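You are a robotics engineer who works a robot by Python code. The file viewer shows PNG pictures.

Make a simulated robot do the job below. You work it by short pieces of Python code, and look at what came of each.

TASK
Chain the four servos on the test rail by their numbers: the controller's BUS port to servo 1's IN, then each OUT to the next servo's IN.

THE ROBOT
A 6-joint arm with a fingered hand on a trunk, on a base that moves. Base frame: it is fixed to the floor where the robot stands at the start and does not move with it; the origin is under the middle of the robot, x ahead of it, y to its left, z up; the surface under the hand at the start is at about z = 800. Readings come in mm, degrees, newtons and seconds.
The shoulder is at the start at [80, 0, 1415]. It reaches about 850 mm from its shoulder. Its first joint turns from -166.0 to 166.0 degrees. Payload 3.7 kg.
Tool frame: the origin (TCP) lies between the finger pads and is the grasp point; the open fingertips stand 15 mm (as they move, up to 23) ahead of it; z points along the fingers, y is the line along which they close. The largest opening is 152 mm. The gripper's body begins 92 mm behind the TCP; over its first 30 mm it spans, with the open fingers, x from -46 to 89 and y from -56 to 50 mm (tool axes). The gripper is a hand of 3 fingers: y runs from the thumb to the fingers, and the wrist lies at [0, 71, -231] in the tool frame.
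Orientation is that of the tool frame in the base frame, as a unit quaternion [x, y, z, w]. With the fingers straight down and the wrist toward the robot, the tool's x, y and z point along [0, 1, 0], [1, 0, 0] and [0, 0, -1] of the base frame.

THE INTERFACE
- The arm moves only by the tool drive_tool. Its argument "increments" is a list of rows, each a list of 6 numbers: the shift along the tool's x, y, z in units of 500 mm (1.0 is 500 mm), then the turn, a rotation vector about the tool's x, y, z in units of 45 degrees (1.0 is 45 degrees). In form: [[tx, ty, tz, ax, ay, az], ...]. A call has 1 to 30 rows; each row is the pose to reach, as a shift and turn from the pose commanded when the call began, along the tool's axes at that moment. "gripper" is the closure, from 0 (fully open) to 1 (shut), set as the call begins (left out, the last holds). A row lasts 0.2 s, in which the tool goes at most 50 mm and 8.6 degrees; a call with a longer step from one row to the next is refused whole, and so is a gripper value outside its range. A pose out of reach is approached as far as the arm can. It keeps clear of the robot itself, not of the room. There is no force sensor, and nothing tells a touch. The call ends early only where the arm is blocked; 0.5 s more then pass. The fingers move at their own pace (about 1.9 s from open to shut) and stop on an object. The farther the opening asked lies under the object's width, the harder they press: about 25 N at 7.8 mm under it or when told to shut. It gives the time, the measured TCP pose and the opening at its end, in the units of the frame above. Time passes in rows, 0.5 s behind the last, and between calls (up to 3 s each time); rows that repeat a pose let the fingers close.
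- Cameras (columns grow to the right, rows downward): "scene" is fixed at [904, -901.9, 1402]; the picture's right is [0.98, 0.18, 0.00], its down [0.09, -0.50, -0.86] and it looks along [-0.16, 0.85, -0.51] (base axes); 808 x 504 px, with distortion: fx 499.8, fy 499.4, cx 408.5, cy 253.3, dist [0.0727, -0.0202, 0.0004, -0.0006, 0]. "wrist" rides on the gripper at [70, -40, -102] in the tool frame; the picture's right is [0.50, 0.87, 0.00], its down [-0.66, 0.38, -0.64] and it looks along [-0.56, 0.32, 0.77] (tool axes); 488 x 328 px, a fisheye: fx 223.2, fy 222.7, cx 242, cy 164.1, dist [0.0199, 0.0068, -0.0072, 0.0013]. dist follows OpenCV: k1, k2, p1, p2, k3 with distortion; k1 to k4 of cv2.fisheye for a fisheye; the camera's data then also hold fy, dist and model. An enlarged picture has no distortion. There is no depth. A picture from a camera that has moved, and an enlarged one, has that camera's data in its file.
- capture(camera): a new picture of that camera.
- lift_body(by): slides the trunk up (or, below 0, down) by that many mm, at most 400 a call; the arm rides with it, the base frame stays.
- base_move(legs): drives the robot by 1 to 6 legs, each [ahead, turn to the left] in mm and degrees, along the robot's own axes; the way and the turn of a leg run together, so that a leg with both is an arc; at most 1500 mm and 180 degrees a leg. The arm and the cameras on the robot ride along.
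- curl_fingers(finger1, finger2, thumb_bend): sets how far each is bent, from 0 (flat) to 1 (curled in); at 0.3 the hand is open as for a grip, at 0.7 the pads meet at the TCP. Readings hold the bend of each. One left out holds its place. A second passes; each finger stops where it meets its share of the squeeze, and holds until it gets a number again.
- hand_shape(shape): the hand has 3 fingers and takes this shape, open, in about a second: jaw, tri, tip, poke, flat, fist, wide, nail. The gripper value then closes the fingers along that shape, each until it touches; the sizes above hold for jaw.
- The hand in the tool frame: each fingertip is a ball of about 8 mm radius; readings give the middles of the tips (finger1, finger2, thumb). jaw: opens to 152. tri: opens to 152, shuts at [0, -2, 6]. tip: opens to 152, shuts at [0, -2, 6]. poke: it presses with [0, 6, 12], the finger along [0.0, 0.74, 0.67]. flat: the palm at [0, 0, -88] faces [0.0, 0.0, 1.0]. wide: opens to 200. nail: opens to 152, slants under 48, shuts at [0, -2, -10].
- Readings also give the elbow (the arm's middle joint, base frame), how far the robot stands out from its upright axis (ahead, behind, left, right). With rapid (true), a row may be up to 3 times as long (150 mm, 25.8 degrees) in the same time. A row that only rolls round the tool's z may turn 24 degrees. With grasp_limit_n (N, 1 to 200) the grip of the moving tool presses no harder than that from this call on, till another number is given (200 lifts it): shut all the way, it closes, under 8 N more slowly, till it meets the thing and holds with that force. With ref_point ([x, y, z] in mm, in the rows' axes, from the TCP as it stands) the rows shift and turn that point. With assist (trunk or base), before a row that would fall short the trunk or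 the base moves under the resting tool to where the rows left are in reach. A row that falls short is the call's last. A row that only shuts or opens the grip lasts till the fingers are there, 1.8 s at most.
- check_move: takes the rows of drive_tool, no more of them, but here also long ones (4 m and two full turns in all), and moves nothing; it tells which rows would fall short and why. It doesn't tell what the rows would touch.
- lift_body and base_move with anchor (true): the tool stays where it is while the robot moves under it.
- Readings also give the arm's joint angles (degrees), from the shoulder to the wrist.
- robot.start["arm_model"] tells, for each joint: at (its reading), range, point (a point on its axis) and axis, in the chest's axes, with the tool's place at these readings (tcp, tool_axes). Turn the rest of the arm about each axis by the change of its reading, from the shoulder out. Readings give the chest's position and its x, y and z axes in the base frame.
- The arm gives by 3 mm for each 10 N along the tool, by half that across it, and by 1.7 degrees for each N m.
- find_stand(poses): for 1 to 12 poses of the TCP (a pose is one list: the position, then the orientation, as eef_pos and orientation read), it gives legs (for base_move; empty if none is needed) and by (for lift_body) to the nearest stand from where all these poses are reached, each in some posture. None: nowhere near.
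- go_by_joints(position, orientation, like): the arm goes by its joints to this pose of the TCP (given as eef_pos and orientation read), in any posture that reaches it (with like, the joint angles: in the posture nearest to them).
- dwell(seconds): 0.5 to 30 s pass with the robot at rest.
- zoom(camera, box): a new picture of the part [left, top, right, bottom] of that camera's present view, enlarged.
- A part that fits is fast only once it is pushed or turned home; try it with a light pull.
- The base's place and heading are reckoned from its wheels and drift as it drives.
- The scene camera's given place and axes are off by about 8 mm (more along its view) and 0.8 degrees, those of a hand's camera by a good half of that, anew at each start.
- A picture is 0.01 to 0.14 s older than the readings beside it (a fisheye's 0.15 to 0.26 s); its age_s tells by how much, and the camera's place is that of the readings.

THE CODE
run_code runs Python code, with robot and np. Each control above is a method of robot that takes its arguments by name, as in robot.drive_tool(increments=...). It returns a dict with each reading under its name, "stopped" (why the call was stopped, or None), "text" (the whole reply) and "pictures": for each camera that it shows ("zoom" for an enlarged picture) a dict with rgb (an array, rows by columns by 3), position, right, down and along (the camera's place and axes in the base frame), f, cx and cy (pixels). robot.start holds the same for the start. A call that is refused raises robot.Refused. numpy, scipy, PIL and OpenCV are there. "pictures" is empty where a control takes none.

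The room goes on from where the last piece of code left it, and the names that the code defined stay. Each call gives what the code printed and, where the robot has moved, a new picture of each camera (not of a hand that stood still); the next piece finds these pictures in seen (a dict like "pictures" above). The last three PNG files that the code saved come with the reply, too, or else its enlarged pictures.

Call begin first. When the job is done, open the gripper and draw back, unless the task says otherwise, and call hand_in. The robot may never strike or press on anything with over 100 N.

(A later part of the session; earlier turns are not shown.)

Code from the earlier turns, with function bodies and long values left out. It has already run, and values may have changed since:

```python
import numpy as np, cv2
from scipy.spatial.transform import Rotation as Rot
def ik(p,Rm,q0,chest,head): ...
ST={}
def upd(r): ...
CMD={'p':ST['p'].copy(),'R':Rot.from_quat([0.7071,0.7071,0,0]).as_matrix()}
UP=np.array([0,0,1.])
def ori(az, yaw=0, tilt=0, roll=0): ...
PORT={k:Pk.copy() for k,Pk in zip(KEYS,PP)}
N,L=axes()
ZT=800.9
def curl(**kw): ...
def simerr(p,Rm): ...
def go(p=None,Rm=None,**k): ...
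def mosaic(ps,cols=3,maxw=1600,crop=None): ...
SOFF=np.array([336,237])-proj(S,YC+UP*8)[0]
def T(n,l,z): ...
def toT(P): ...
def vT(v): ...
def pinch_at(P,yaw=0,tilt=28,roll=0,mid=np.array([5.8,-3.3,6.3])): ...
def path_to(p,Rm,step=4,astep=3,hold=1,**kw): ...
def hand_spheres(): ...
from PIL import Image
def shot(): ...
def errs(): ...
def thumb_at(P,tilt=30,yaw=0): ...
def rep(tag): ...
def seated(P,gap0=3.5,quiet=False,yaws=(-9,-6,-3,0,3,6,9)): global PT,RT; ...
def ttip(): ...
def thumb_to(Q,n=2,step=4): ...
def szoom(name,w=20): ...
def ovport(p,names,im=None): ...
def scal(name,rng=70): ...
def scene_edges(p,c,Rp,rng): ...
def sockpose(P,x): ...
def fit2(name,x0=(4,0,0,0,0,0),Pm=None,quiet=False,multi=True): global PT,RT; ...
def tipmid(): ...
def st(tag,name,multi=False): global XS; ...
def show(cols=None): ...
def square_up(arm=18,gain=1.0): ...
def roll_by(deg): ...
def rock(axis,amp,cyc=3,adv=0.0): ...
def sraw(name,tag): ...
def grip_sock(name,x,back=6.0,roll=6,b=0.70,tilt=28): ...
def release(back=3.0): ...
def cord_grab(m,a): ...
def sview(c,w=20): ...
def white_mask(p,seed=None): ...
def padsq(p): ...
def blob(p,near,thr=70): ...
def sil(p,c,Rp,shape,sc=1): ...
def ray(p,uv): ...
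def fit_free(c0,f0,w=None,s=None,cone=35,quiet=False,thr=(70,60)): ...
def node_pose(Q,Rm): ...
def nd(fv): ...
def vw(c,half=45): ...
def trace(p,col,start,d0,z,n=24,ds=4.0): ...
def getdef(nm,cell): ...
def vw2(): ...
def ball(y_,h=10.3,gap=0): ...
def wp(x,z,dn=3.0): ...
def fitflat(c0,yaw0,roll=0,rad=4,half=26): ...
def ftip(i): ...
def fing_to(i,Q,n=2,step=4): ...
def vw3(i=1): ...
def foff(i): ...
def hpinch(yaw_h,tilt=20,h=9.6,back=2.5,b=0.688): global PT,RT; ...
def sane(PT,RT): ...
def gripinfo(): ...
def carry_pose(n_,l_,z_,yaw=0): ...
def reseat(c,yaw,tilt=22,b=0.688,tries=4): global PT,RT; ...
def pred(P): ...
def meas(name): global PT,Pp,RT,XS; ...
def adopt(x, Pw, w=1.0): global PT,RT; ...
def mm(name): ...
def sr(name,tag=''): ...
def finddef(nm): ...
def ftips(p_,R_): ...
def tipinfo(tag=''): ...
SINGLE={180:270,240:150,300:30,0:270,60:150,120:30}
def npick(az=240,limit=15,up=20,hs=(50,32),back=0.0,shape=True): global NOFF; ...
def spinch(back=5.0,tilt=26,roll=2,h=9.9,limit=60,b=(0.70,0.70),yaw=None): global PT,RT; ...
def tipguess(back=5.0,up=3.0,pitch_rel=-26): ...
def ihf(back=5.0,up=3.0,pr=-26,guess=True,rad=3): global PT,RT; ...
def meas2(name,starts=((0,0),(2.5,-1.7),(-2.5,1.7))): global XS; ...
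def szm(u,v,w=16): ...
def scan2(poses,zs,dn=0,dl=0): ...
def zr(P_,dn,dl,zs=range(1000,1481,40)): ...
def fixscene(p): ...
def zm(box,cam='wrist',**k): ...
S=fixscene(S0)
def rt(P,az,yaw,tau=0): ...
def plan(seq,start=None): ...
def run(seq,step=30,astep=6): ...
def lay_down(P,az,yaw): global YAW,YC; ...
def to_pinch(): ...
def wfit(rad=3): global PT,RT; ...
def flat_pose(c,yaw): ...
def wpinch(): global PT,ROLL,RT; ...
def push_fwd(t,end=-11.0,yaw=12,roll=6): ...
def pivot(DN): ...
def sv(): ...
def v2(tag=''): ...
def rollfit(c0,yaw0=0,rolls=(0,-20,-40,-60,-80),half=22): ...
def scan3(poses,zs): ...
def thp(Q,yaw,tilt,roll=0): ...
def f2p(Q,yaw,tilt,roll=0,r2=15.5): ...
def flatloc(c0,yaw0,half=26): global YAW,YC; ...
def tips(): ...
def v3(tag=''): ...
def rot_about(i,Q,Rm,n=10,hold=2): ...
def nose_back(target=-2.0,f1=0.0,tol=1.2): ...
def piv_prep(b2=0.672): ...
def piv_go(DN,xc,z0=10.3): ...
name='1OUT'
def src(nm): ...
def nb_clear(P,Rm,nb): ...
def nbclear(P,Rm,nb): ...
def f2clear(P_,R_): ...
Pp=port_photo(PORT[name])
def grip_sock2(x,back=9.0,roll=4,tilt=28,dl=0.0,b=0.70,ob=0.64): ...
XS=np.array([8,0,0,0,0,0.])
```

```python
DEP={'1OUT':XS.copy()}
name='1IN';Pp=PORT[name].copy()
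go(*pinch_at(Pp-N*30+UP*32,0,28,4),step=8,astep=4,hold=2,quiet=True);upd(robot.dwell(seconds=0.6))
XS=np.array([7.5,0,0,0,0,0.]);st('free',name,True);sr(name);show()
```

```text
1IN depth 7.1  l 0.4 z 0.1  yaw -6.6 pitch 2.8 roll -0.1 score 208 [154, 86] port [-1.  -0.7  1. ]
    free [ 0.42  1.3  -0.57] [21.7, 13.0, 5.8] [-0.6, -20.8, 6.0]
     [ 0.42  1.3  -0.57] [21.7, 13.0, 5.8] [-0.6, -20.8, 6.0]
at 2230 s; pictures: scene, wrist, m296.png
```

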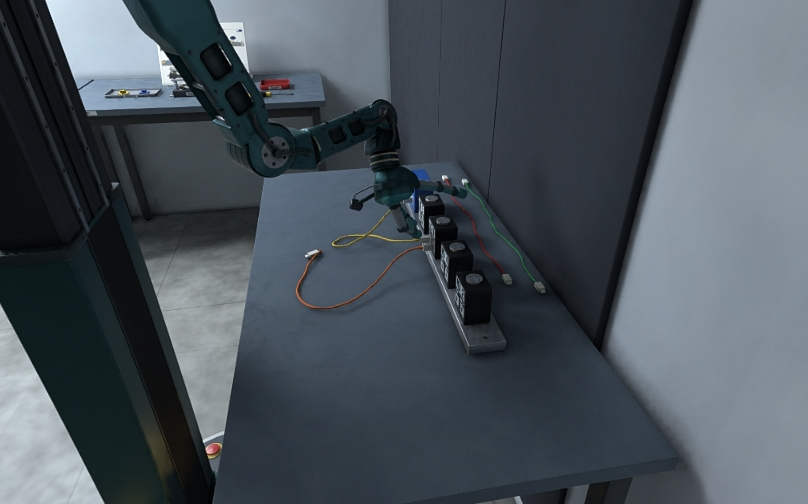

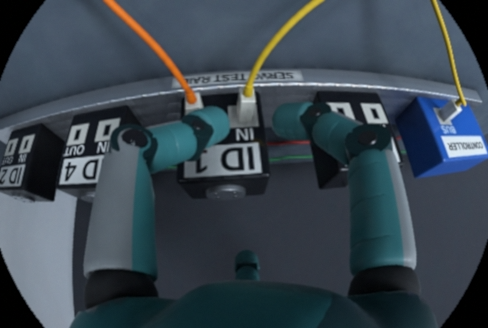

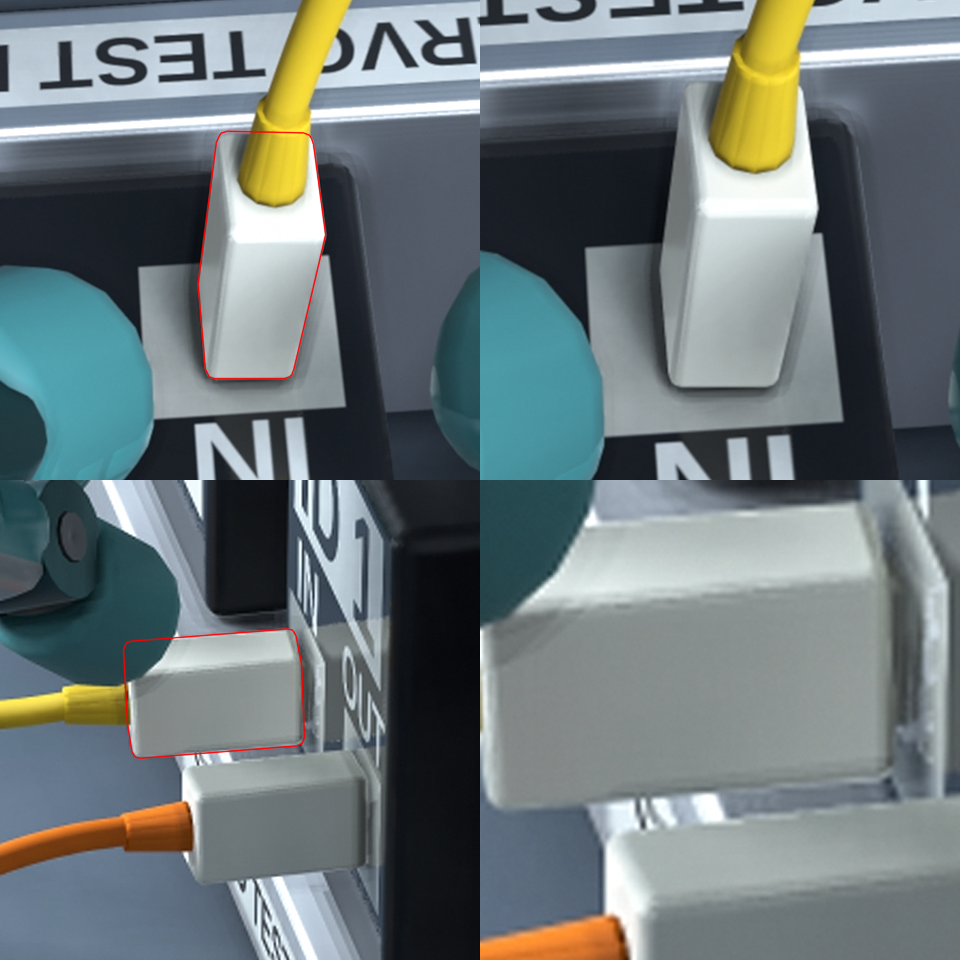

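```python
def tipsP(x=None):
    c,Rp=sockpose(Pp,XS if x is None else x);return [np.round((ftip(i)-c)@Rp*[1,1,-1],1).tolist() for i in (0,2)]
def tmid(): return (ftip(0)+ftip(2))/2
def vgrip(x,roll=0,tilt=28,along=-20.0,up=0.8,ob=0.652,cb=0.676,follow=0.7):
    c,Rp=sockpose(Pp,x);G=c+Rp[:,0]*along+UP*up;G0=G.copy()
    G=G-L*((G-Pp)@L)*(1-follow)
    Rm=ori(150,0,tilt,roll)
    upd(robot.curl_fingers(finger1=ob,thumb_bend=ob));tp=np.array(ST['r']['fingertips']);m=(tp[0]+tp[2])/2
    go(G+UP*22-Rm@m,Rm,step=6,hold=1,quiet=True);go(G-Rm@m,Rm,step=4,hold=2,quiet=True)
    print('open (along,up,left)',tipsP(x))
    upd(robot.drive_tool(increments=[[0]*6],grasp_limit_n=60))
    upd(robot.curl_fingers(finger1=cb,thumb_bend=cb));print('closed',tipsP(x));tipinfo()
print(simerr(*pinch_at(Pp-N*30,0,28,-6)))
vgrip(XS,roll=-4,along=-21.5);sr(name,'v');show()
```

```text
(3.7366401325559646e-13, array([ -39.19,   21.03,    0.  ,   62.19,  -34.11, -104.83,  -14.67]))
open (along,up,left) [[-22.5, -1.9, 15.7], [-18.9, 0.4, -15.7]]
closed [[-20.8, -1.4, 12.1], [-18.4, 0.2, -11.2]]
 [11.8  6.7  6.3] [  0.4 -13.8   6.1] [0.67, 0.03, 0.67] d 23.5 roll -4.1 yaw -1.1 z [np.float64(42.3), np.float64(44.0)] [ 0.56  1.06 -1.5 ]
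    v [ 0.56  1.06 -1.5 ] [11.8, 6.7, 6.3] [0.4, -13.8, 6.1]
at 2235 s; pictures: scene, wrist, m297.png
```

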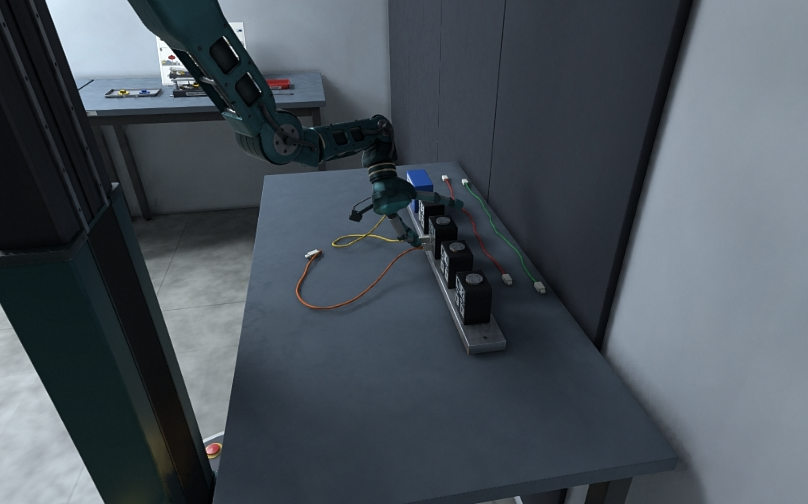

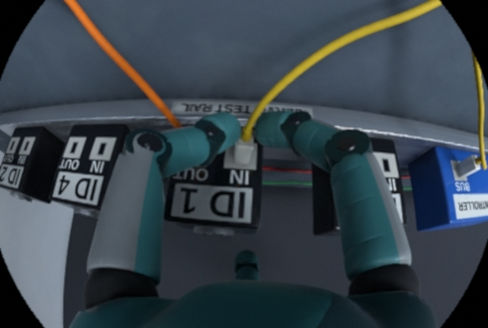

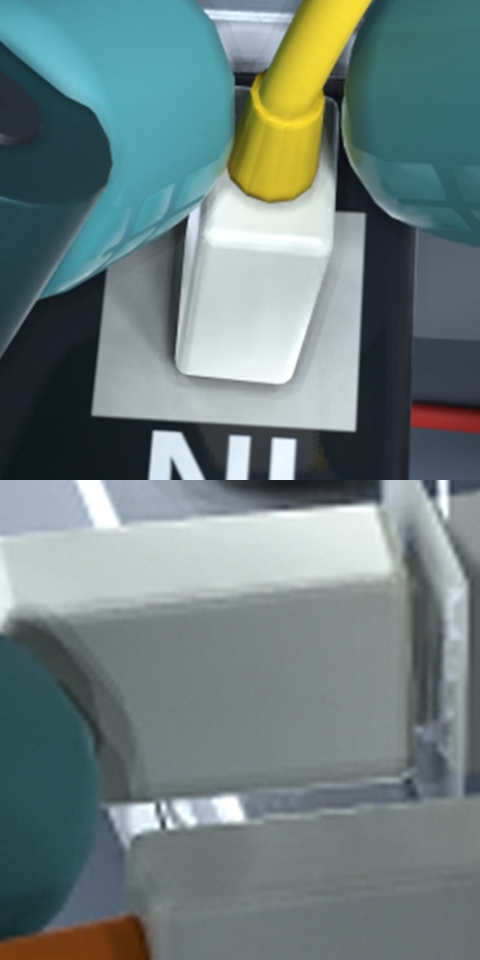

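```python
def vrel(): return np.round(vT(tmid()-Pp),1)
print(vrel())
d=vT(tmid()-Pp);path_to(CMD['p']-L*d[1]+UP*(0.3-d[2])+N*1.5,CMD['R'],step=1.5,hold=2);sr(name,'c');print(vrel())
path_to(CMD['p']+N*2.5,CMD['R'],step=1.5,hold=2);sr(name,'p1');print(vrel());tipinfo()
path_to(CMD['p']+N*2.0,CMD['R'],step=1.5,hold=2);sr(name,'p2');print(vrel());tipinfo()
show()
```

```text
[-31.9   4.5  -2.1]
    c [-0.    0.08 -0.16] [13.3, 7.4, 6.0] [0.4, -13.8, 6.1]
[-31.5  -0.3   1.5]
    p1 [ 0.65  0.45 -0.46] [12.2, 7.4, 6.3] [0.4, -13.8, 6.1]
[-27.8  -0.2   1.3]
 [12.2  7.4  6.3] [  0.4 -13.8   6.1] [0.67, 0.03, 0.67] d 24.3 roll -4.1 yaw -1.1 z [np.float64(45.6), np.float64(47.4)] [ 0.65  0.45 -0.46]
    p2 [ 0.47  0.16 -1.76] [12.0, 6.5, 7.3] [-0.3, -15.3, 6.7]
[-25.8  -1.8  -0.7]
 [12.   6.5  7.3] [ -0.3 -15.3   6.7] [0.66, 0.03, 0.67] d 25.0 roll -5.0 yaw -1.2 z [np.float64(43.4), np.float64(45.6)] [ 0.47  0.16 -1.76]
at 2238 s; pictures: scene, wrist, m298.png
```

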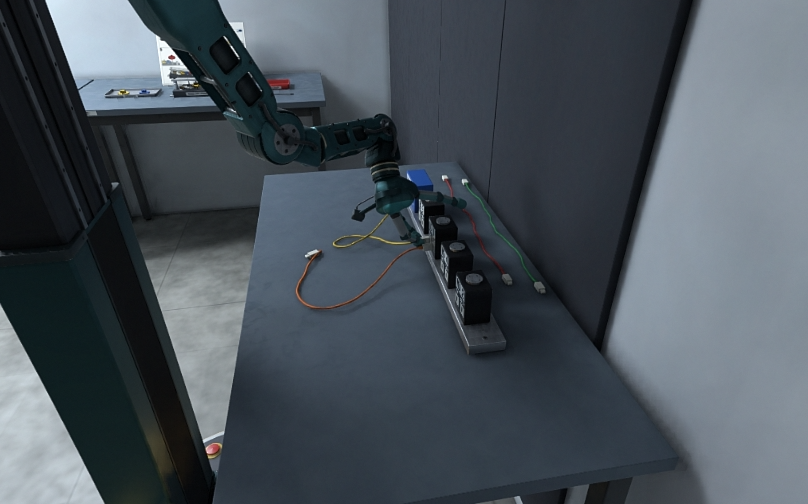

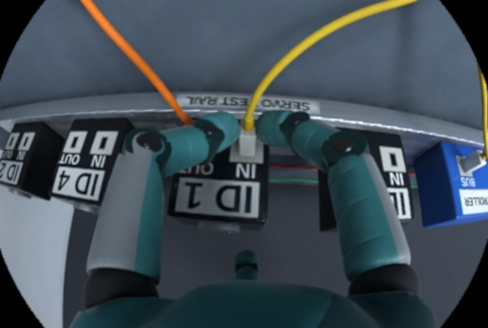

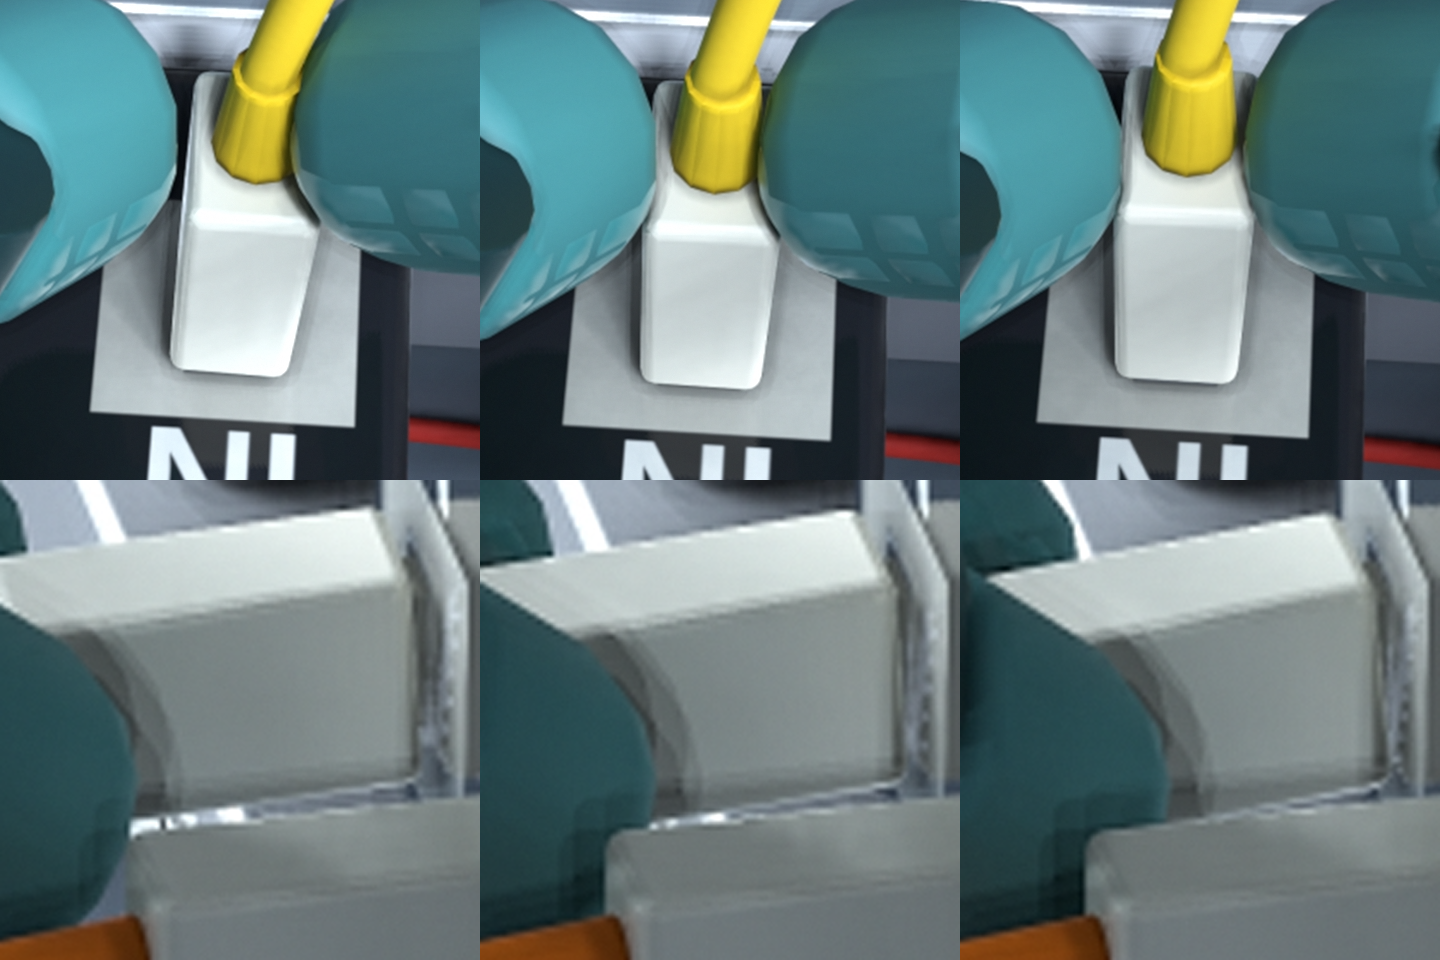

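```python
curl(finger1=0.70,thumb_bend=0.70);tipinfo();print(vrel());sr(name,'sq')
path_to(CMD['p']+UP*2.5+N*1.5,CMD['R'],step=1.5,hold=2);sr(name,'up');print(vrel());tipinfo()
XS=np.array([7.5,0,0,0,2,0.]);st('m',name,True)
show()
```

```text
tips [[12.8, 6.5, 8.6], [-98.8, 57.5, -12.7], [-0.1, -9.4, 7.8]] [0.66, 0.03, 0.7]
 [12.8  6.5  8.6] [-0.1 -9.4  7.8] [0.66, 0.03, 0.7] d 20.5 roll -10.2 yaw 6.9 z [np.float64(42.1), np.float64(45.7)] [ 0.79 -0.94 -1.56]
[-24.   -0.1  -1.3]
    sq [ 0.79 -0.94 -1.56] [12.8, 6.5, 8.6] [-0.1, -9.4, 7.8]
    up [-0.39 -1.49 -1.36] [12.8, 6.5, 8.6] [-0.6, -9.0, 6.2]
[-23.8  -0.6   2.3]
 [12.8  6.5  8.6] [-0.6 -9.   6.2] [0.65, 0.03, 0.7] d 20.6 roll -14.9 yaw 6.4 z [np.float64(44.8), np.float64(50.1)] [-0.39 -1.49 -1.36]
1IN depth 7.6  l 0.1 z 0.2  yaw 0.2 pitch 0.6 roll -7.0 score 99 [53, 60] port [-0.   0.7  1.3]
    m [-0.39 -1.49 -1.36] [12.8, 6.5, 8.6] [-0.6, -9.0, 6.2]
at 2241 s; pictures: scene, wrist, m299.png
```

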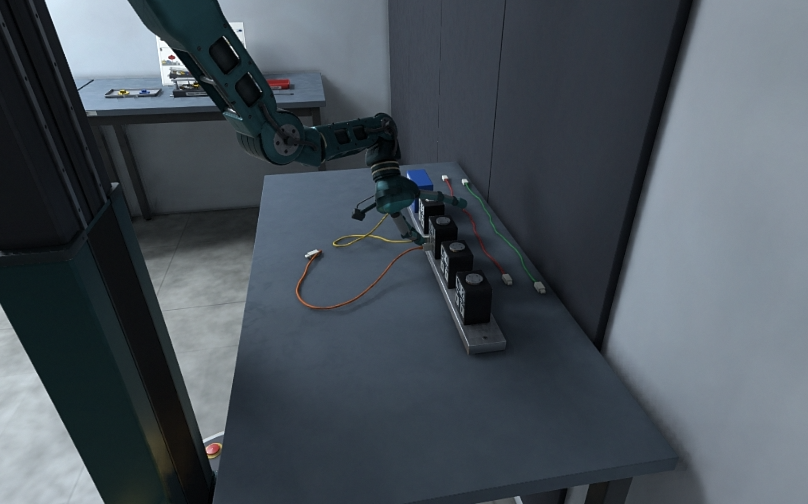

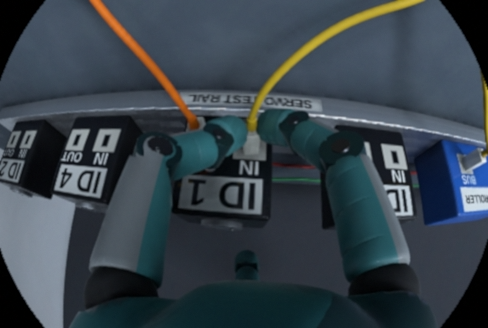

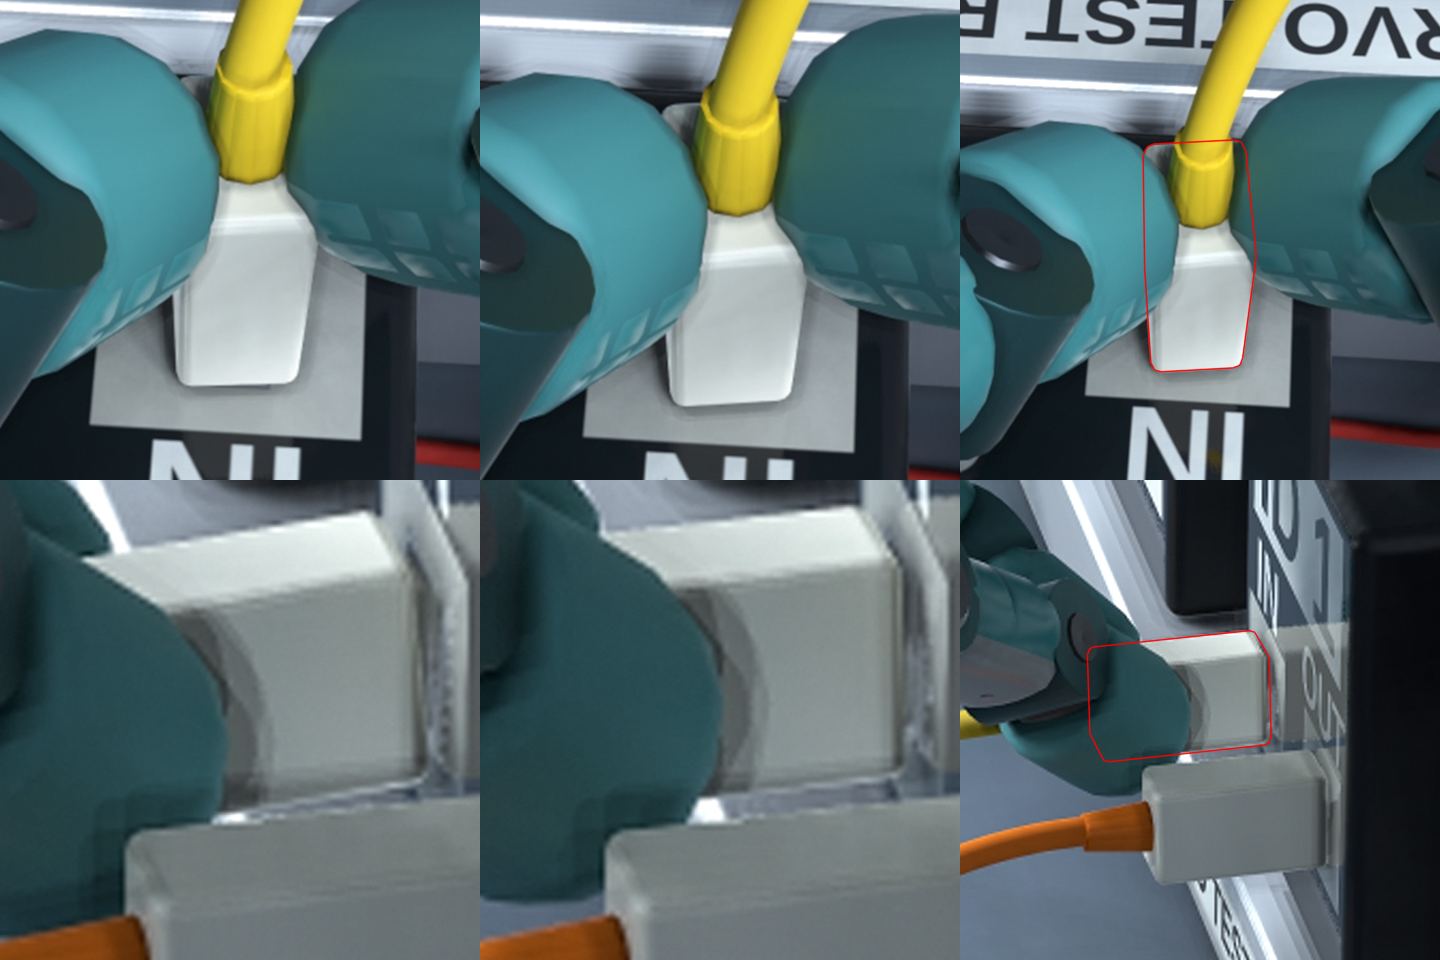

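```python
roll_by(7);path_to(CMD['p']+N*2.0-L*0.7,CMD['R'],step=1.5,hold=2);sr(name,'push');print(vrel())
rock(L,1.2,2,0.8);sr(name,'rock');print(vrel());tipinfo()
XS=np.array([8,0,0,0,0,-2.]);st('m',name,True)
show()
```

```text
push [-2.97 -0.69 -0.82] [14.4, 7.9, 8.8] [0.6, -7.5, 5.9]
[-24.8   0.9   2.8]
    rock [-2.6  -0.72 -0.42] [14.4, 7.9, 8.8] [-0.1, -7.8, 5.4]
[-23.6   0.6   3.5]
 [14.4  7.9  8.8] [-0.1 -7.8  5.4] [0.65, 0.03, 0.7] d 21.6 roll -11.5 yaw 6.8 z [np.float64(46.6), np.float64(50.9)] [-2.6  -0.72 -0.42]
1IN depth 8.5  l 0.4 z -0.1  yaw 0.7 pitch -0.4 roll -6.6 score 93 [51, 60] port [-0.   0.6  2. ]
    m [-2.6  -0.72 -0.42] [14.4, 7.9, 8.8] [-0.1, -7.8, 5.4]
at 2246 s; pictures: scene, wrist, m300.png
```

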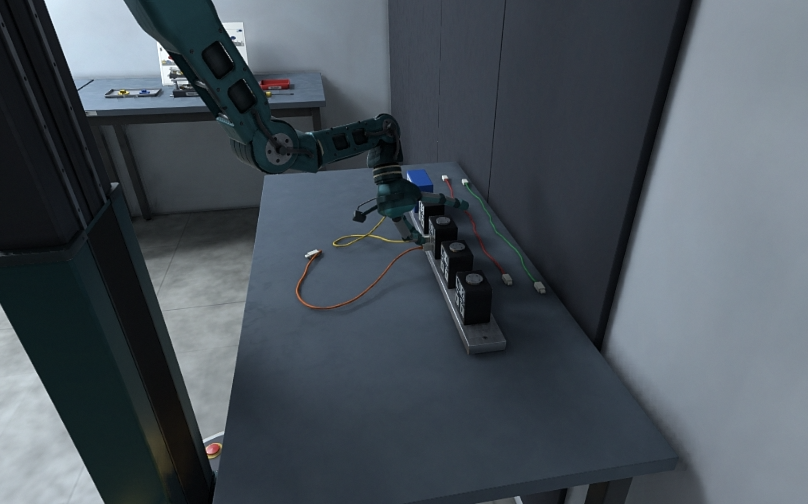

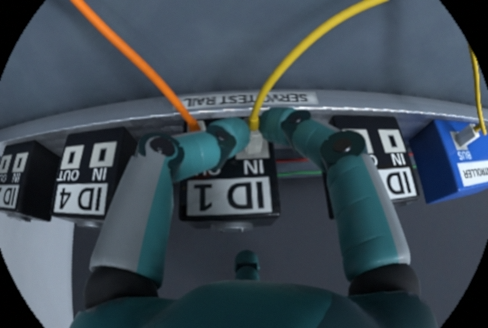

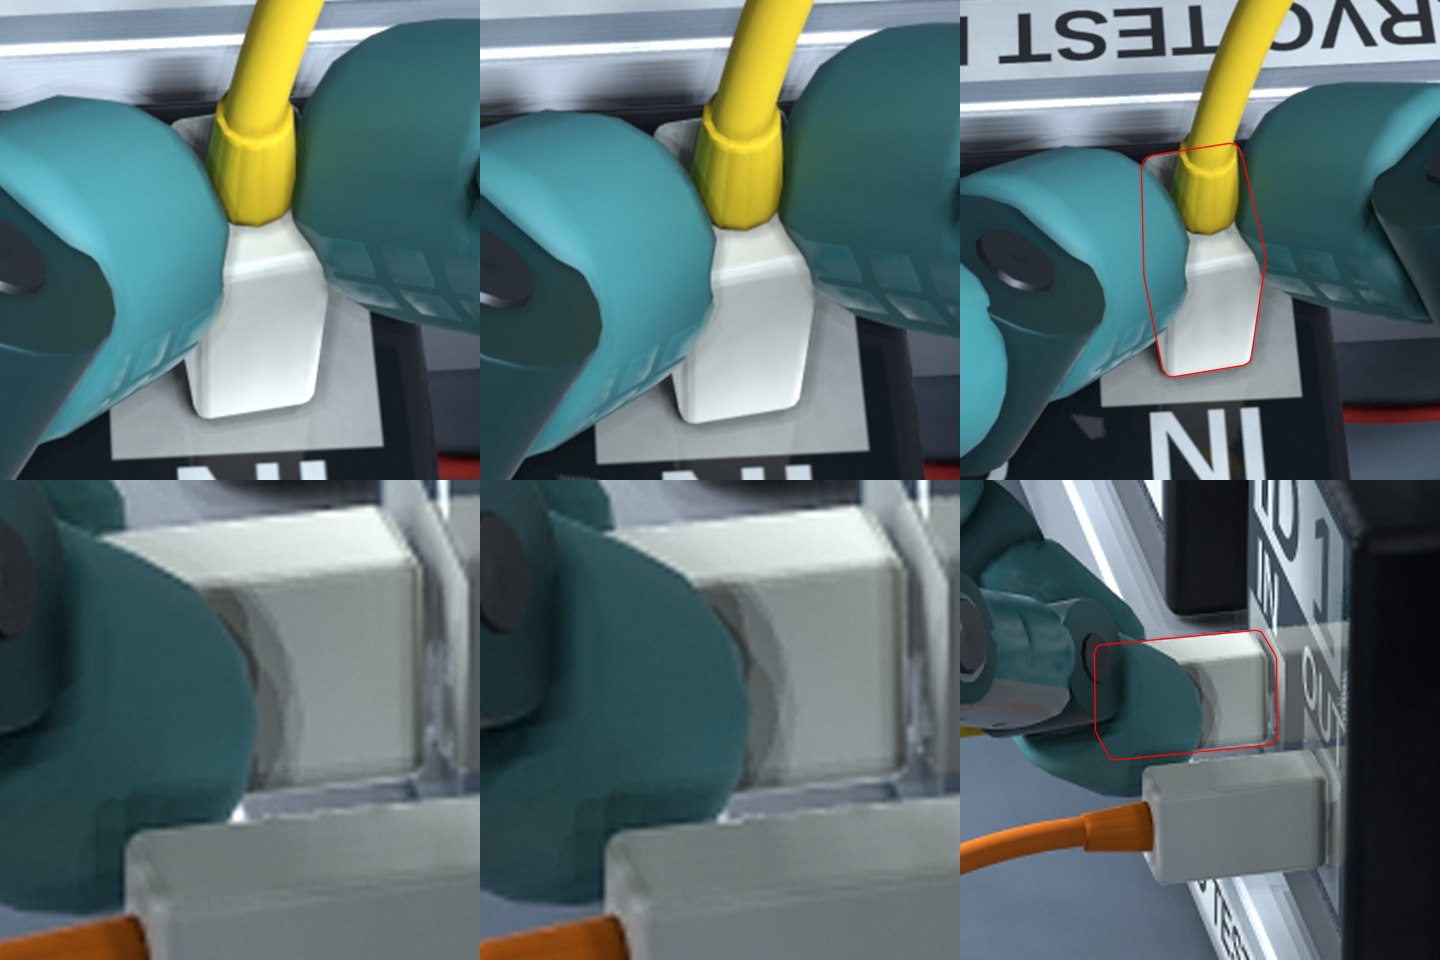

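```python
path_to(CMD['p']-UP*1.5,CMD['R'],step=1.5,hold=1);rock(UP,1.5,2,0.3);print(vrel(),errs()[0]);tipinfo()
path_to(CMD['p']-N*2.3,CMD['R'],step=1.5,hold=1)
curl(finger1=0.635,thumb_bend=0.645)
path_to(CMD['p']+UP*10-N*6,CMD['R'],step=3,hold=1)
go(*pinch_at(Pp-N*32+UP*32,0,28,4),step=5,astep=4,hold=2,quiet=True);upd(robot.dwell(seconds=0.6))
XS=np.array([8,0,0,0,0,-2.]);st('free',name,True);sr(name);show()
```

```text
[-23.3  -0.6   1.1] [-2.62 -1.91 -1.32]
 [14.4  7.9  8.8] [-0.1 -7.8  5.4] [0.65, 0.03, 0.7] d 21.6 roll -11.5 yaw 6.8 z [np.float64(44.2), np.float64(48.5)] [-2.62 -1.91 -1.32]
tips [[17.8, 11.5, 7.0], [-98.8, 57.5, -12.7], [0.1, -20.3, 5.6]] [0.63, 0.03, 0.64]
1IN depth 7.6  l -0.0 z 0.2  yaw -0.2 pitch 1.6 roll -4.2 score 213 [154, 94] port [-0.5 -1.2  1.2]
    free [ 1.66  1.28 -1.57] [19.1, 10.2, 6.0] [0.1, -20.3, 5.6]
     [ 1.66  1.28 -1.57] [19.1, 10.2, 6.0] [0.1, -20.3, 5.6]
at 2255 s; pictures: scene, wrist, m301.png
```

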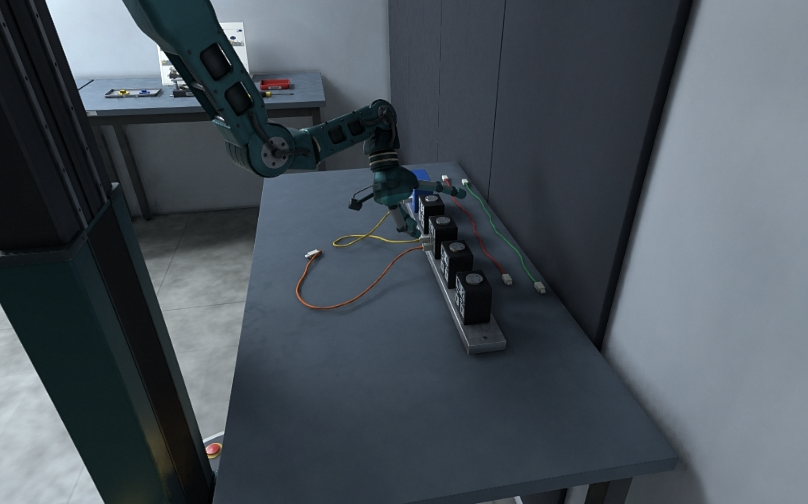

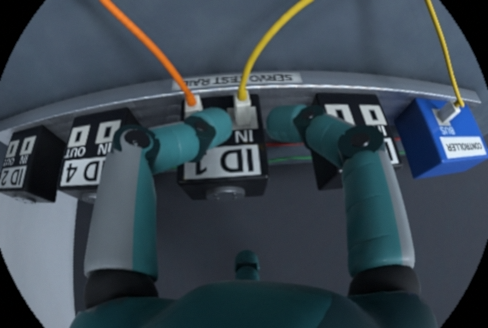

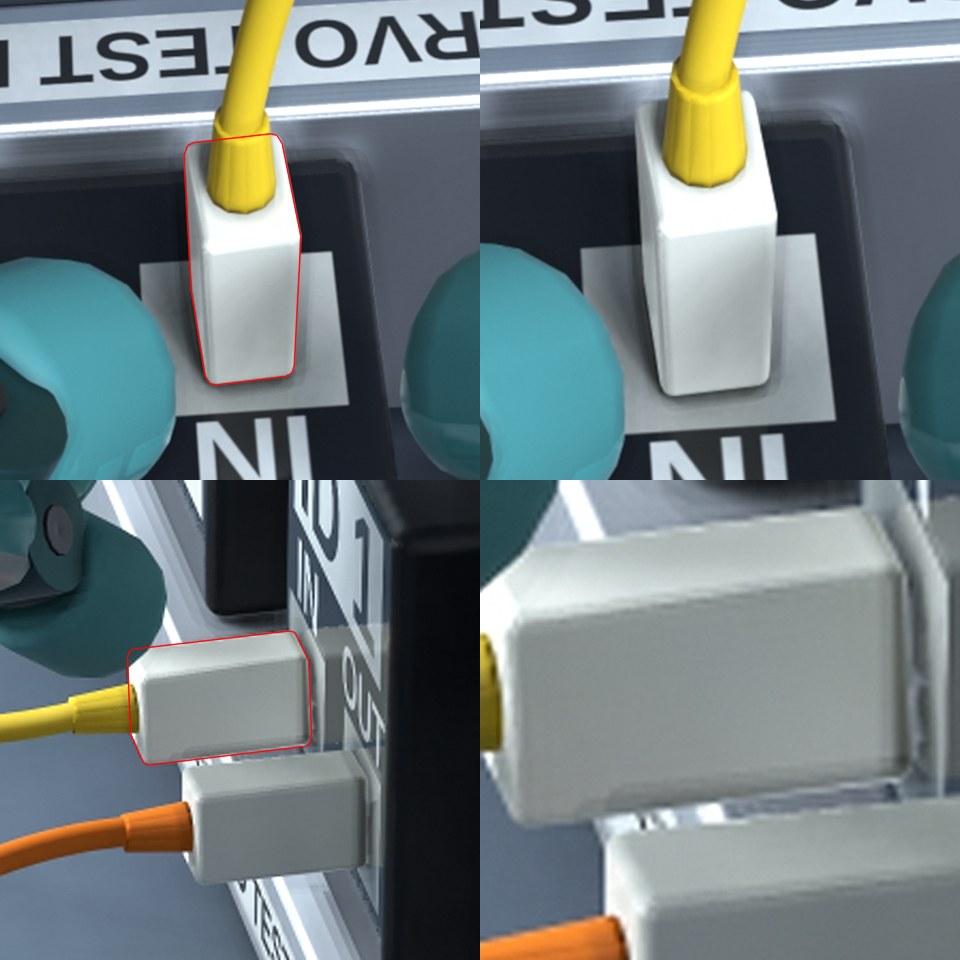

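```python
go(*pinch_at(Pp-N*45+UP*60,0,28,4),step=10,astep=4,hold=2,quiet=True);upd(robot.dwell(seconds=0.6))
old=np.array(Image.open('m268.png'))[480:960,0:480]
new=szoom('1OUT')['rgb'][14:494,160:640]
o=cv2.resize(old[10:170,70:310],None,fx=4,fy=4,interpolation=cv2.INTER_CUBIC);n_=cv2.resize(new[10:170,70:310],None,fx=4,fy=4,interpolation=cv2.INTER_CUBIC)
mosaic([o,n_],cols=1)
```

```text
at 2257 s; pictures: scene, wrist, m302.png
```

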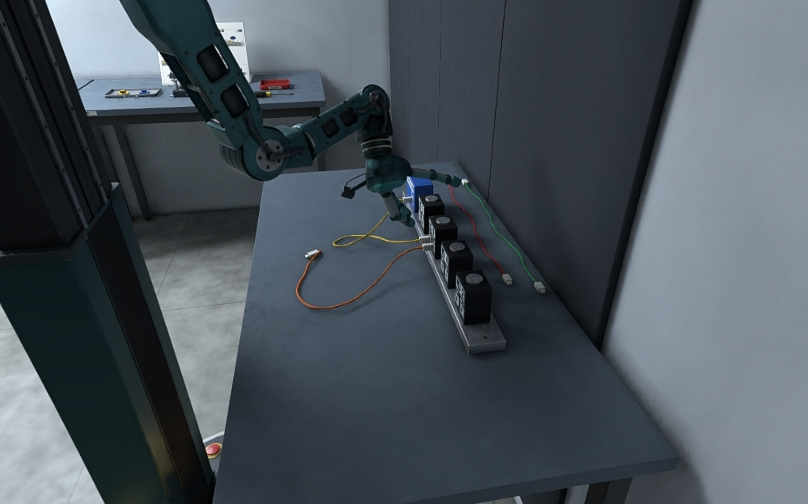

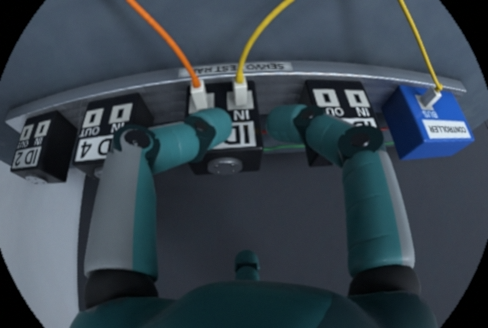

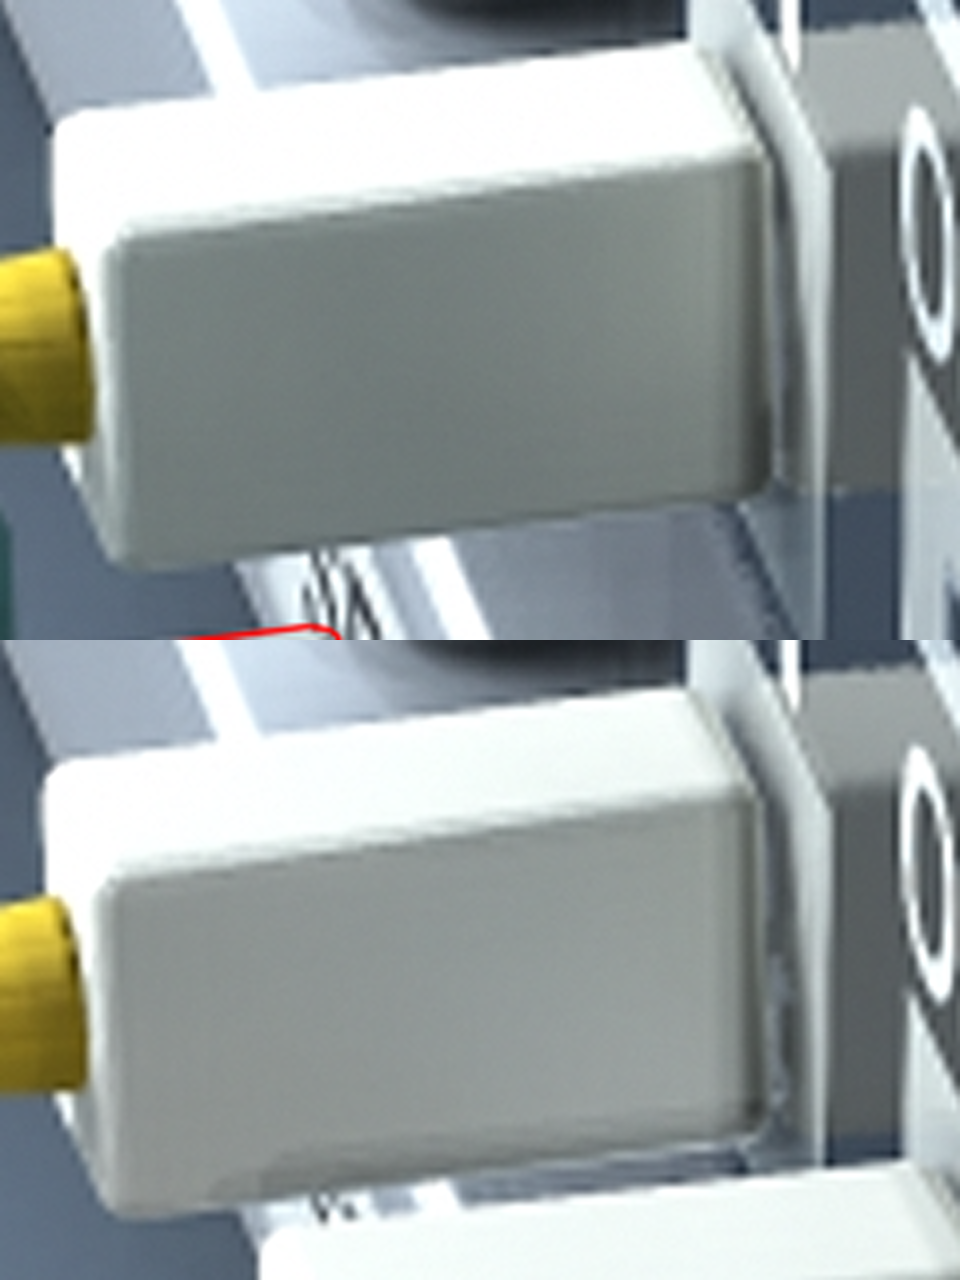

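```python
DEP['1IN']=XS.copy()
p=szm(313,256,20)
go(*pinch_at(T(640,-260,930),0,20,4),step=20,astep=5,hold=1,quiet=True)
for nm in ['fit_any','scan3','jmove','fs','wfit','fitflat']:
    print(src(nm))
mosaic([p['rgb']],cols=1)
```

```text
Traceback (most recent call last):
  File "code436", line 3, in <module>
    go(*pinch_at(T(640,-260,930),0,20,4),step=20,astep=5,hold=1,quiet=True)
    ~~^^^^^^^^^^^^^^^^^^^^^^^^^^^^^^^^^^^^^^^^^^^^^^^^^^^^^^^^^^^^^^^^^^^^^
  File "code27", line 12, in go
    if w>1: raise RuntimeError('not reachable in sim %.1f %s'%(w,q))
            ^^^^^^^^^^^^^^^^^^^^^^^^^^^^^^^^^^^^^^^^^^^^^^^^^^^^^^^^
RuntimeError: not reachable in sim 33.6 [ -30.29    4.03    0.    104.02  -27.96 -115.    -35.88]
at 2257 s; pictures: 3619_zoom.png
```

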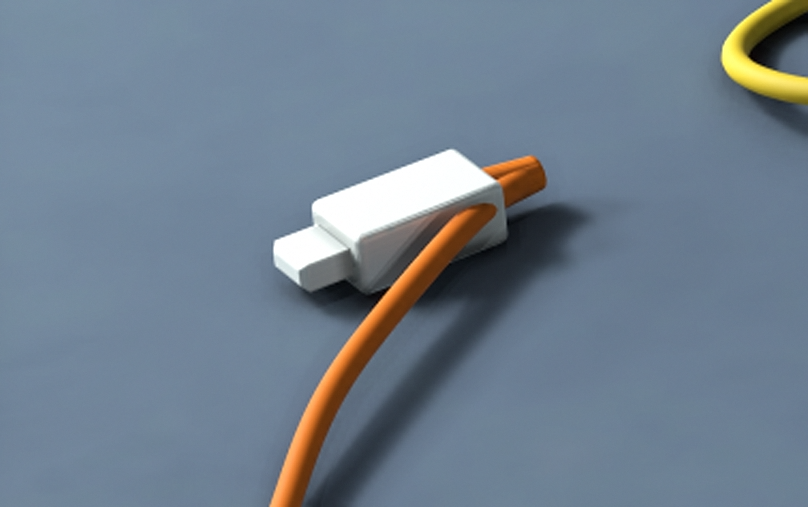

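```python
for nm in ['fit_any','scan3','jmove','fs','wfit','fitflat','simerr','ik']:
    print(src(nm))
def ray_z(p,u,v,z):
    d=p['along']+p['right']*(u-p['cx'])/p['f']+p['down']*(v-p['cy'])/p['f'];return p['position']+d*(z-p['position'][2])/d[2]
for nm,(u,v,z) in dict(nose=(290,255,ZT+7),topFL=(315,203,ZT+10),topFR=(357,240,ZT+10),topBL=(453,150,ZT+10),topBR=(500,187,ZT+10),boot=(540,172,ZT+5)).items():
    print(nm,toT(ray_z(p,u,v,z)))
print(toT(ST['chest']))
```

```text
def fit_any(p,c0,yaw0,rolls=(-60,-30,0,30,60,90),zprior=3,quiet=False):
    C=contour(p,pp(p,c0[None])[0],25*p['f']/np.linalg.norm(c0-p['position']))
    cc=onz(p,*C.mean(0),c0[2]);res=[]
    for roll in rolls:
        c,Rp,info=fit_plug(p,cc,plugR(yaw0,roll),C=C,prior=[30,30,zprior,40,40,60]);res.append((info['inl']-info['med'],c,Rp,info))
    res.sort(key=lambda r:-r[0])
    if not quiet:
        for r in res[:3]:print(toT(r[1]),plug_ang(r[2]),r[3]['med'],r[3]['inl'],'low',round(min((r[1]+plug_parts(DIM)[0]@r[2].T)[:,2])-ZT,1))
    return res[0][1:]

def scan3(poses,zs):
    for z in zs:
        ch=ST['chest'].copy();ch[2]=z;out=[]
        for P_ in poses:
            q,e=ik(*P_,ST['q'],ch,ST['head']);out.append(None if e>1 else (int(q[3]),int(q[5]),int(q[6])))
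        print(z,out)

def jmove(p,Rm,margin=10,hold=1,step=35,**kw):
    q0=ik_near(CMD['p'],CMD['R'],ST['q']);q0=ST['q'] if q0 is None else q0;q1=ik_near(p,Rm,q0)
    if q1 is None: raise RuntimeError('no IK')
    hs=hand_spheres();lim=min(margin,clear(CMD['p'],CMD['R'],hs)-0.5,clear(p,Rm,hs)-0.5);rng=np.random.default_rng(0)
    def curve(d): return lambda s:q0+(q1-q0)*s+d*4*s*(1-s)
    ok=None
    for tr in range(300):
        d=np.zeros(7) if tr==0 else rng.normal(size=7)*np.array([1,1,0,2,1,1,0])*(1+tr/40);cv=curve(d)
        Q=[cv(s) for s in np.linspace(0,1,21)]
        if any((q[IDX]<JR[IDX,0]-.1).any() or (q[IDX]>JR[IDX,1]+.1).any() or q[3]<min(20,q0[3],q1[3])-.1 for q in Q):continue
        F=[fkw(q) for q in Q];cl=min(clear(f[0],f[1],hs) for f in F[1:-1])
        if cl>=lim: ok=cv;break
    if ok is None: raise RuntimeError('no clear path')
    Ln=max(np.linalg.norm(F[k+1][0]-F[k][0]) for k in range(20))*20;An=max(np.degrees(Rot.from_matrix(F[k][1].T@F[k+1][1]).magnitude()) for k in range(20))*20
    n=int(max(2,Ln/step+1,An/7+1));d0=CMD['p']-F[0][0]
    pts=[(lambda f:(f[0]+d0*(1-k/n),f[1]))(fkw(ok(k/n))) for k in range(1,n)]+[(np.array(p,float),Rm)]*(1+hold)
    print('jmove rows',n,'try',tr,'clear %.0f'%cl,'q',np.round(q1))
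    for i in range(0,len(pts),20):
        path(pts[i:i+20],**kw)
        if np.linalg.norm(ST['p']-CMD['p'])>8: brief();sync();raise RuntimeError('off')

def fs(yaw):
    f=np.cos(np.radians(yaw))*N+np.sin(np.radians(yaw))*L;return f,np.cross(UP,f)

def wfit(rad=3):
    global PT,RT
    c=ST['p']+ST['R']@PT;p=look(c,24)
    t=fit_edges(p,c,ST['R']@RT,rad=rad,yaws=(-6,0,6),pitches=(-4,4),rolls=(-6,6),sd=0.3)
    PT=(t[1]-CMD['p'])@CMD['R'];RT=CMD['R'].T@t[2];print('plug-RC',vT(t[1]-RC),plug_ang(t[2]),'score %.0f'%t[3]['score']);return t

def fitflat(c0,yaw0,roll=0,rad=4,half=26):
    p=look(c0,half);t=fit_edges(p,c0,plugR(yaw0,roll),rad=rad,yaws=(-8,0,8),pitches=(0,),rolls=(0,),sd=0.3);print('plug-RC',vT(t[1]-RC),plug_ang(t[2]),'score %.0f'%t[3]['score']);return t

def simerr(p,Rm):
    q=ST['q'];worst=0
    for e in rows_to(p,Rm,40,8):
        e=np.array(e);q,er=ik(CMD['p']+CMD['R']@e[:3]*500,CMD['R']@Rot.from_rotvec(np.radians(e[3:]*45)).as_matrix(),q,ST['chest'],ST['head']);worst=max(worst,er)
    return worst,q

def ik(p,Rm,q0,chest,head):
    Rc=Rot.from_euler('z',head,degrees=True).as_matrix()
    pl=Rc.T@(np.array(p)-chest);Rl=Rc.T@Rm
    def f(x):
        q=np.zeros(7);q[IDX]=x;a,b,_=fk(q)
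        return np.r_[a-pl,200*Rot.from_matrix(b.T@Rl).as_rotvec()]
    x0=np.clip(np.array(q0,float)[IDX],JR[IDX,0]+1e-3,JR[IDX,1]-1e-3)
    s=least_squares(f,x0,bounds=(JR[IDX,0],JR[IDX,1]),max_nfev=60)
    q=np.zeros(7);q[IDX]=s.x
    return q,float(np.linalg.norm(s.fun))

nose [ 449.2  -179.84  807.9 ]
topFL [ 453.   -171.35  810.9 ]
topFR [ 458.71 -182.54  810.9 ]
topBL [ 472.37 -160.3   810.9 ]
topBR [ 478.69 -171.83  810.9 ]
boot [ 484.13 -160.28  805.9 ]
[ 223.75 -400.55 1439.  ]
at 2257 s; pictures: none, as the robot has not moved
```

```python
print(SINGLE)
YC=T(465.7,-171.5,ZT+5);YAW=-151
def ax(P,az,yaw,tau):
    # lean along the plug's axis (tau>0: fingertips lean toward the nose)
    return P,ori(az,yaw,tau)
for az in (0,60,120,180,240,300):
    out=[]
    for tau in (-15,-20,-25,-30):
        P_=ax(T(465.7,-171.5,ZT),az,YAW,tau);ch=ST['chest'].copy();ch[2]=1470
        best=None
        for j7 in (-120,0,120):
            q0=np.array([-43,-10,0,100,0,-110,j7]);q,e=ik(*P_,q0,ch,ST['head'])
            if best is None or e<best[1]:best=(q,e)
        out.append((tau,round(best[1]),np.round(best[0][[1,3,4,5,6]]).astype(int).tolist()))
    print(az,out)
```

```text
{180: 270, 240: 150, 300: 30, 0: 270, 60: 150, 120: 30}
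0 [(-15, 0, [-1, 75, -37, -96, -36]), (-20, 0, [-3, 76, -39, -94, -30]), (-25, 0, [-4, 75, -41, -93, -24]), (-30, 0, [-5, 74, -43, -92, -17])]
60 [(-15, 0, [-11, 81, -58, -65, -74]), (-20, 0, [-12, 79, -63, -67, -66]), (-25, 0, [-12, 76, -69, -69, -57]), (-30, 0, [-11, 72, -73, -73, -49])]
120 [(-15, 0, [-18, 87, -25, -17, -160]), (-20, 0, [-19, 85, -55, -15, -130]), (-25, 0, [-20, 82, -87, -17, -97]), (-30, 0, [-20, 78, -106, -24, -78])]
180 [(-15, 0, [-13, 87, 43, -57, 80]), (-20, 0, [-15, 87, -135, 51, -104]), (-25, 0, [-18, 87, 47, -44, 71]), (-30, 0, [-19, 86, 51, -37, 65])]
240 [(-15, 0, [-3, 81, 24, -92, 44]), (-20, 0, [-6, 84, 23, -87, 44]), (-25, 0, [-9, 87, 22, -81, 44]), (-30, 0, [-12, 88, 20, -74, 44])]
300 [(-15, 0, [2, 75, -6, -105, 4]), (-20, 0, [-1, 78, -7, -101, 8]), (-25, 0, [-3, 81, -9, -97, 11]), (-30, 0, [-6, 82, -11, -93, 16])]
at 2257 s; pictures: none, as the robot has not moved
```

```python
def sray(u,v,z=ZT+2):
    K=np.array([[499.8,0,408.5],[0,499.4,253.3],[0,0,1]]);D=np.array([0.0727,-0.0202,0.0004,-0.0006,0])
    xy=cv2.undistortPoints(np.array([[[u-SOFF[0],v-SOFF[1]]]],float),K,D)[0,0];d=S['along']+S['right']*xy[0]+S['down']*xy[1];return toT(S['position']+d*(z-S['position'][2])/d[2])
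print(SOFF,sray(312,254,ZT+5))
for uv in [(400,258),(380,277),(360,295),(330,307),(305,305),(297,290),(303,272),(333,243),(360,236),(385,218)]: print(uv,np.round(sray(*uv)))
ch=ST['chest'].copy();ch[2]=1470
q=np.array([-43,0,0,80,24,-100,44.])
for (n_,l_,z_,yaw) in [(466,-171,800,-151),(466,-171,850,-151),(480,-250,900,-130),(480,-330,900,-110),(480,-420,900,-90),(480,-500,900,-65),(530,-580,880,-40),(600,-600,840,-20),(650,-595,801,-8)]:
    out=[]
    for tau in (0,10,20,30,40):
        P_=T(n_,l_,z_);d=P_-ch;d[2]=0;d/=np.linalg.norm(d);R_=Rot.from_rotvec(-np.cross(UP,d)*np.radians(tau)).as_matrix()@ori(240,yaw,0)
        q1,e=ik(P_,R_,q,ch,ST['head']);out.append((tau,round(e),np.round(q1[[1,3,4,5,6]]).astype(int).tolist()))
        if tau==20:qn=q1
    q=qn;print((n_,l_,z_,yaw),out)
```

```text
[ 8.79 -8.13] [ 457.62 -164.8   805.9 ]
(400, 258) [ 653. -215.  803.]
(380, 277) [ 598. -283.  803.]
(360, 295) [ 551. -340.  803.]
(330, 307) [ 490. -368.  803.]
(305, 305) [ 442. -352.  803.]
(297, 290) [ 426. -298.  803.]
(303, 272) [ 438. -232.  803.]
(333, 243) [ 507. -118.  803.]
(360, 236) [573. -96. 803.]
(385, 218) [645. -12. 803.]
(466, -171, 800, -151) [(0, 0, [8, 65, 28, -103, 44]), (10, 0, [0, 76, 27, -97, 41]), (20, 0, [-6, 83, 27, -88, 37]), (30, 0, [-12, 87, 28, -76, 31]), (40, 0, [-17, 87, 30, -63, 24])]
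(466, -171, 850, -151) [(0, 0, [5, 81, 30, -113, 51]), (10, 0, [-2, 90, 28, -107, 47]), (20, 0, [-9, 97, 27, -98, 42]), (30, 0, [-15, 100, 27, -86, 37]), (40, 0, [-20, 101, 28, -72, 30])]
(480, -250, 900, -130) [(0, 65, [-11, 103, 13, -115, 24]), (10, 36, [-13, 109, 11, -115, 22]), (20, 7, [-15, 114, 10, -115, 20]), (30, 0, [-21, 118, 8, -105, 19]), (40, 0, [-27, 119, 6, -89, 20])]
(480, -330, 900, -110) [(0, 62, [-18, 110, -11, -115, -22]), (10, 35, [-20, 115, -11, -115, -16]), (20, 7, [-22, 118, -11, -115, -9]), (30, 0, [-27, 121, -12, -106, -1]), (40, 0, [-33, 120, -15, -93, 10])]
(480, -420, 900, -90) [(0, 17, [-17, 113, -33, -115, -62]), (10, 0, [-21, 117, -33, -114, -51]), (20, 0, [-27, 120, -33, -106, -39]), (30, 0, [-33, 120, -35, -99, -24]), (40, 0, [-36, 117, -37, -96, -3])]
(480, -500, 900, -65) [(0, 0, [-19, 116, -40, -92, -97]), (10, 0, [-26, 118, -43, -84, -86]), (20, 0, [-32, 118, -48, -77, -71]), (30, 0, [-36, 115, -56, -74, -52]), (40, 0, [-38, 110, -63, -82, -29])]
(530, -580, 880, -40) [(0, 0, [-11, 105, -28, -64, -134]), (10, 0, [-17, 107, -32, -52, -125]), (20, 0, [-23, 106, -43, -39, -111]), (30, 0, [-27, 103, -64, -29, -86]), (40, 0, [-29, 96, -100, -27, -46])]
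(600, -600, 840, -20) [(0, 0, [0, 85, -17, -48, -153]), (10, 0, [-6, 88, -21, -36, -147]), (20, 0, [-11, 88, -32, -22, -134]), (30, 0, [-14, 84, -82, -11, -82]), (40, 0, [-15, 76, -149, -19, -13])]
(650, -595, 801, -8) [(0, 0, [9, 65, -12, -35, -162]), (10, 0, [3, 69, -15, -23, -158]), (20, 0, [-2, 69, -34, -9, -138]), (30, 7, [-4, 64, 0, 9, -172]), (40, 4, [-3, 53, 2, 29, -172])]
at 2257 s; pictures: none, as the robot has not moved
```

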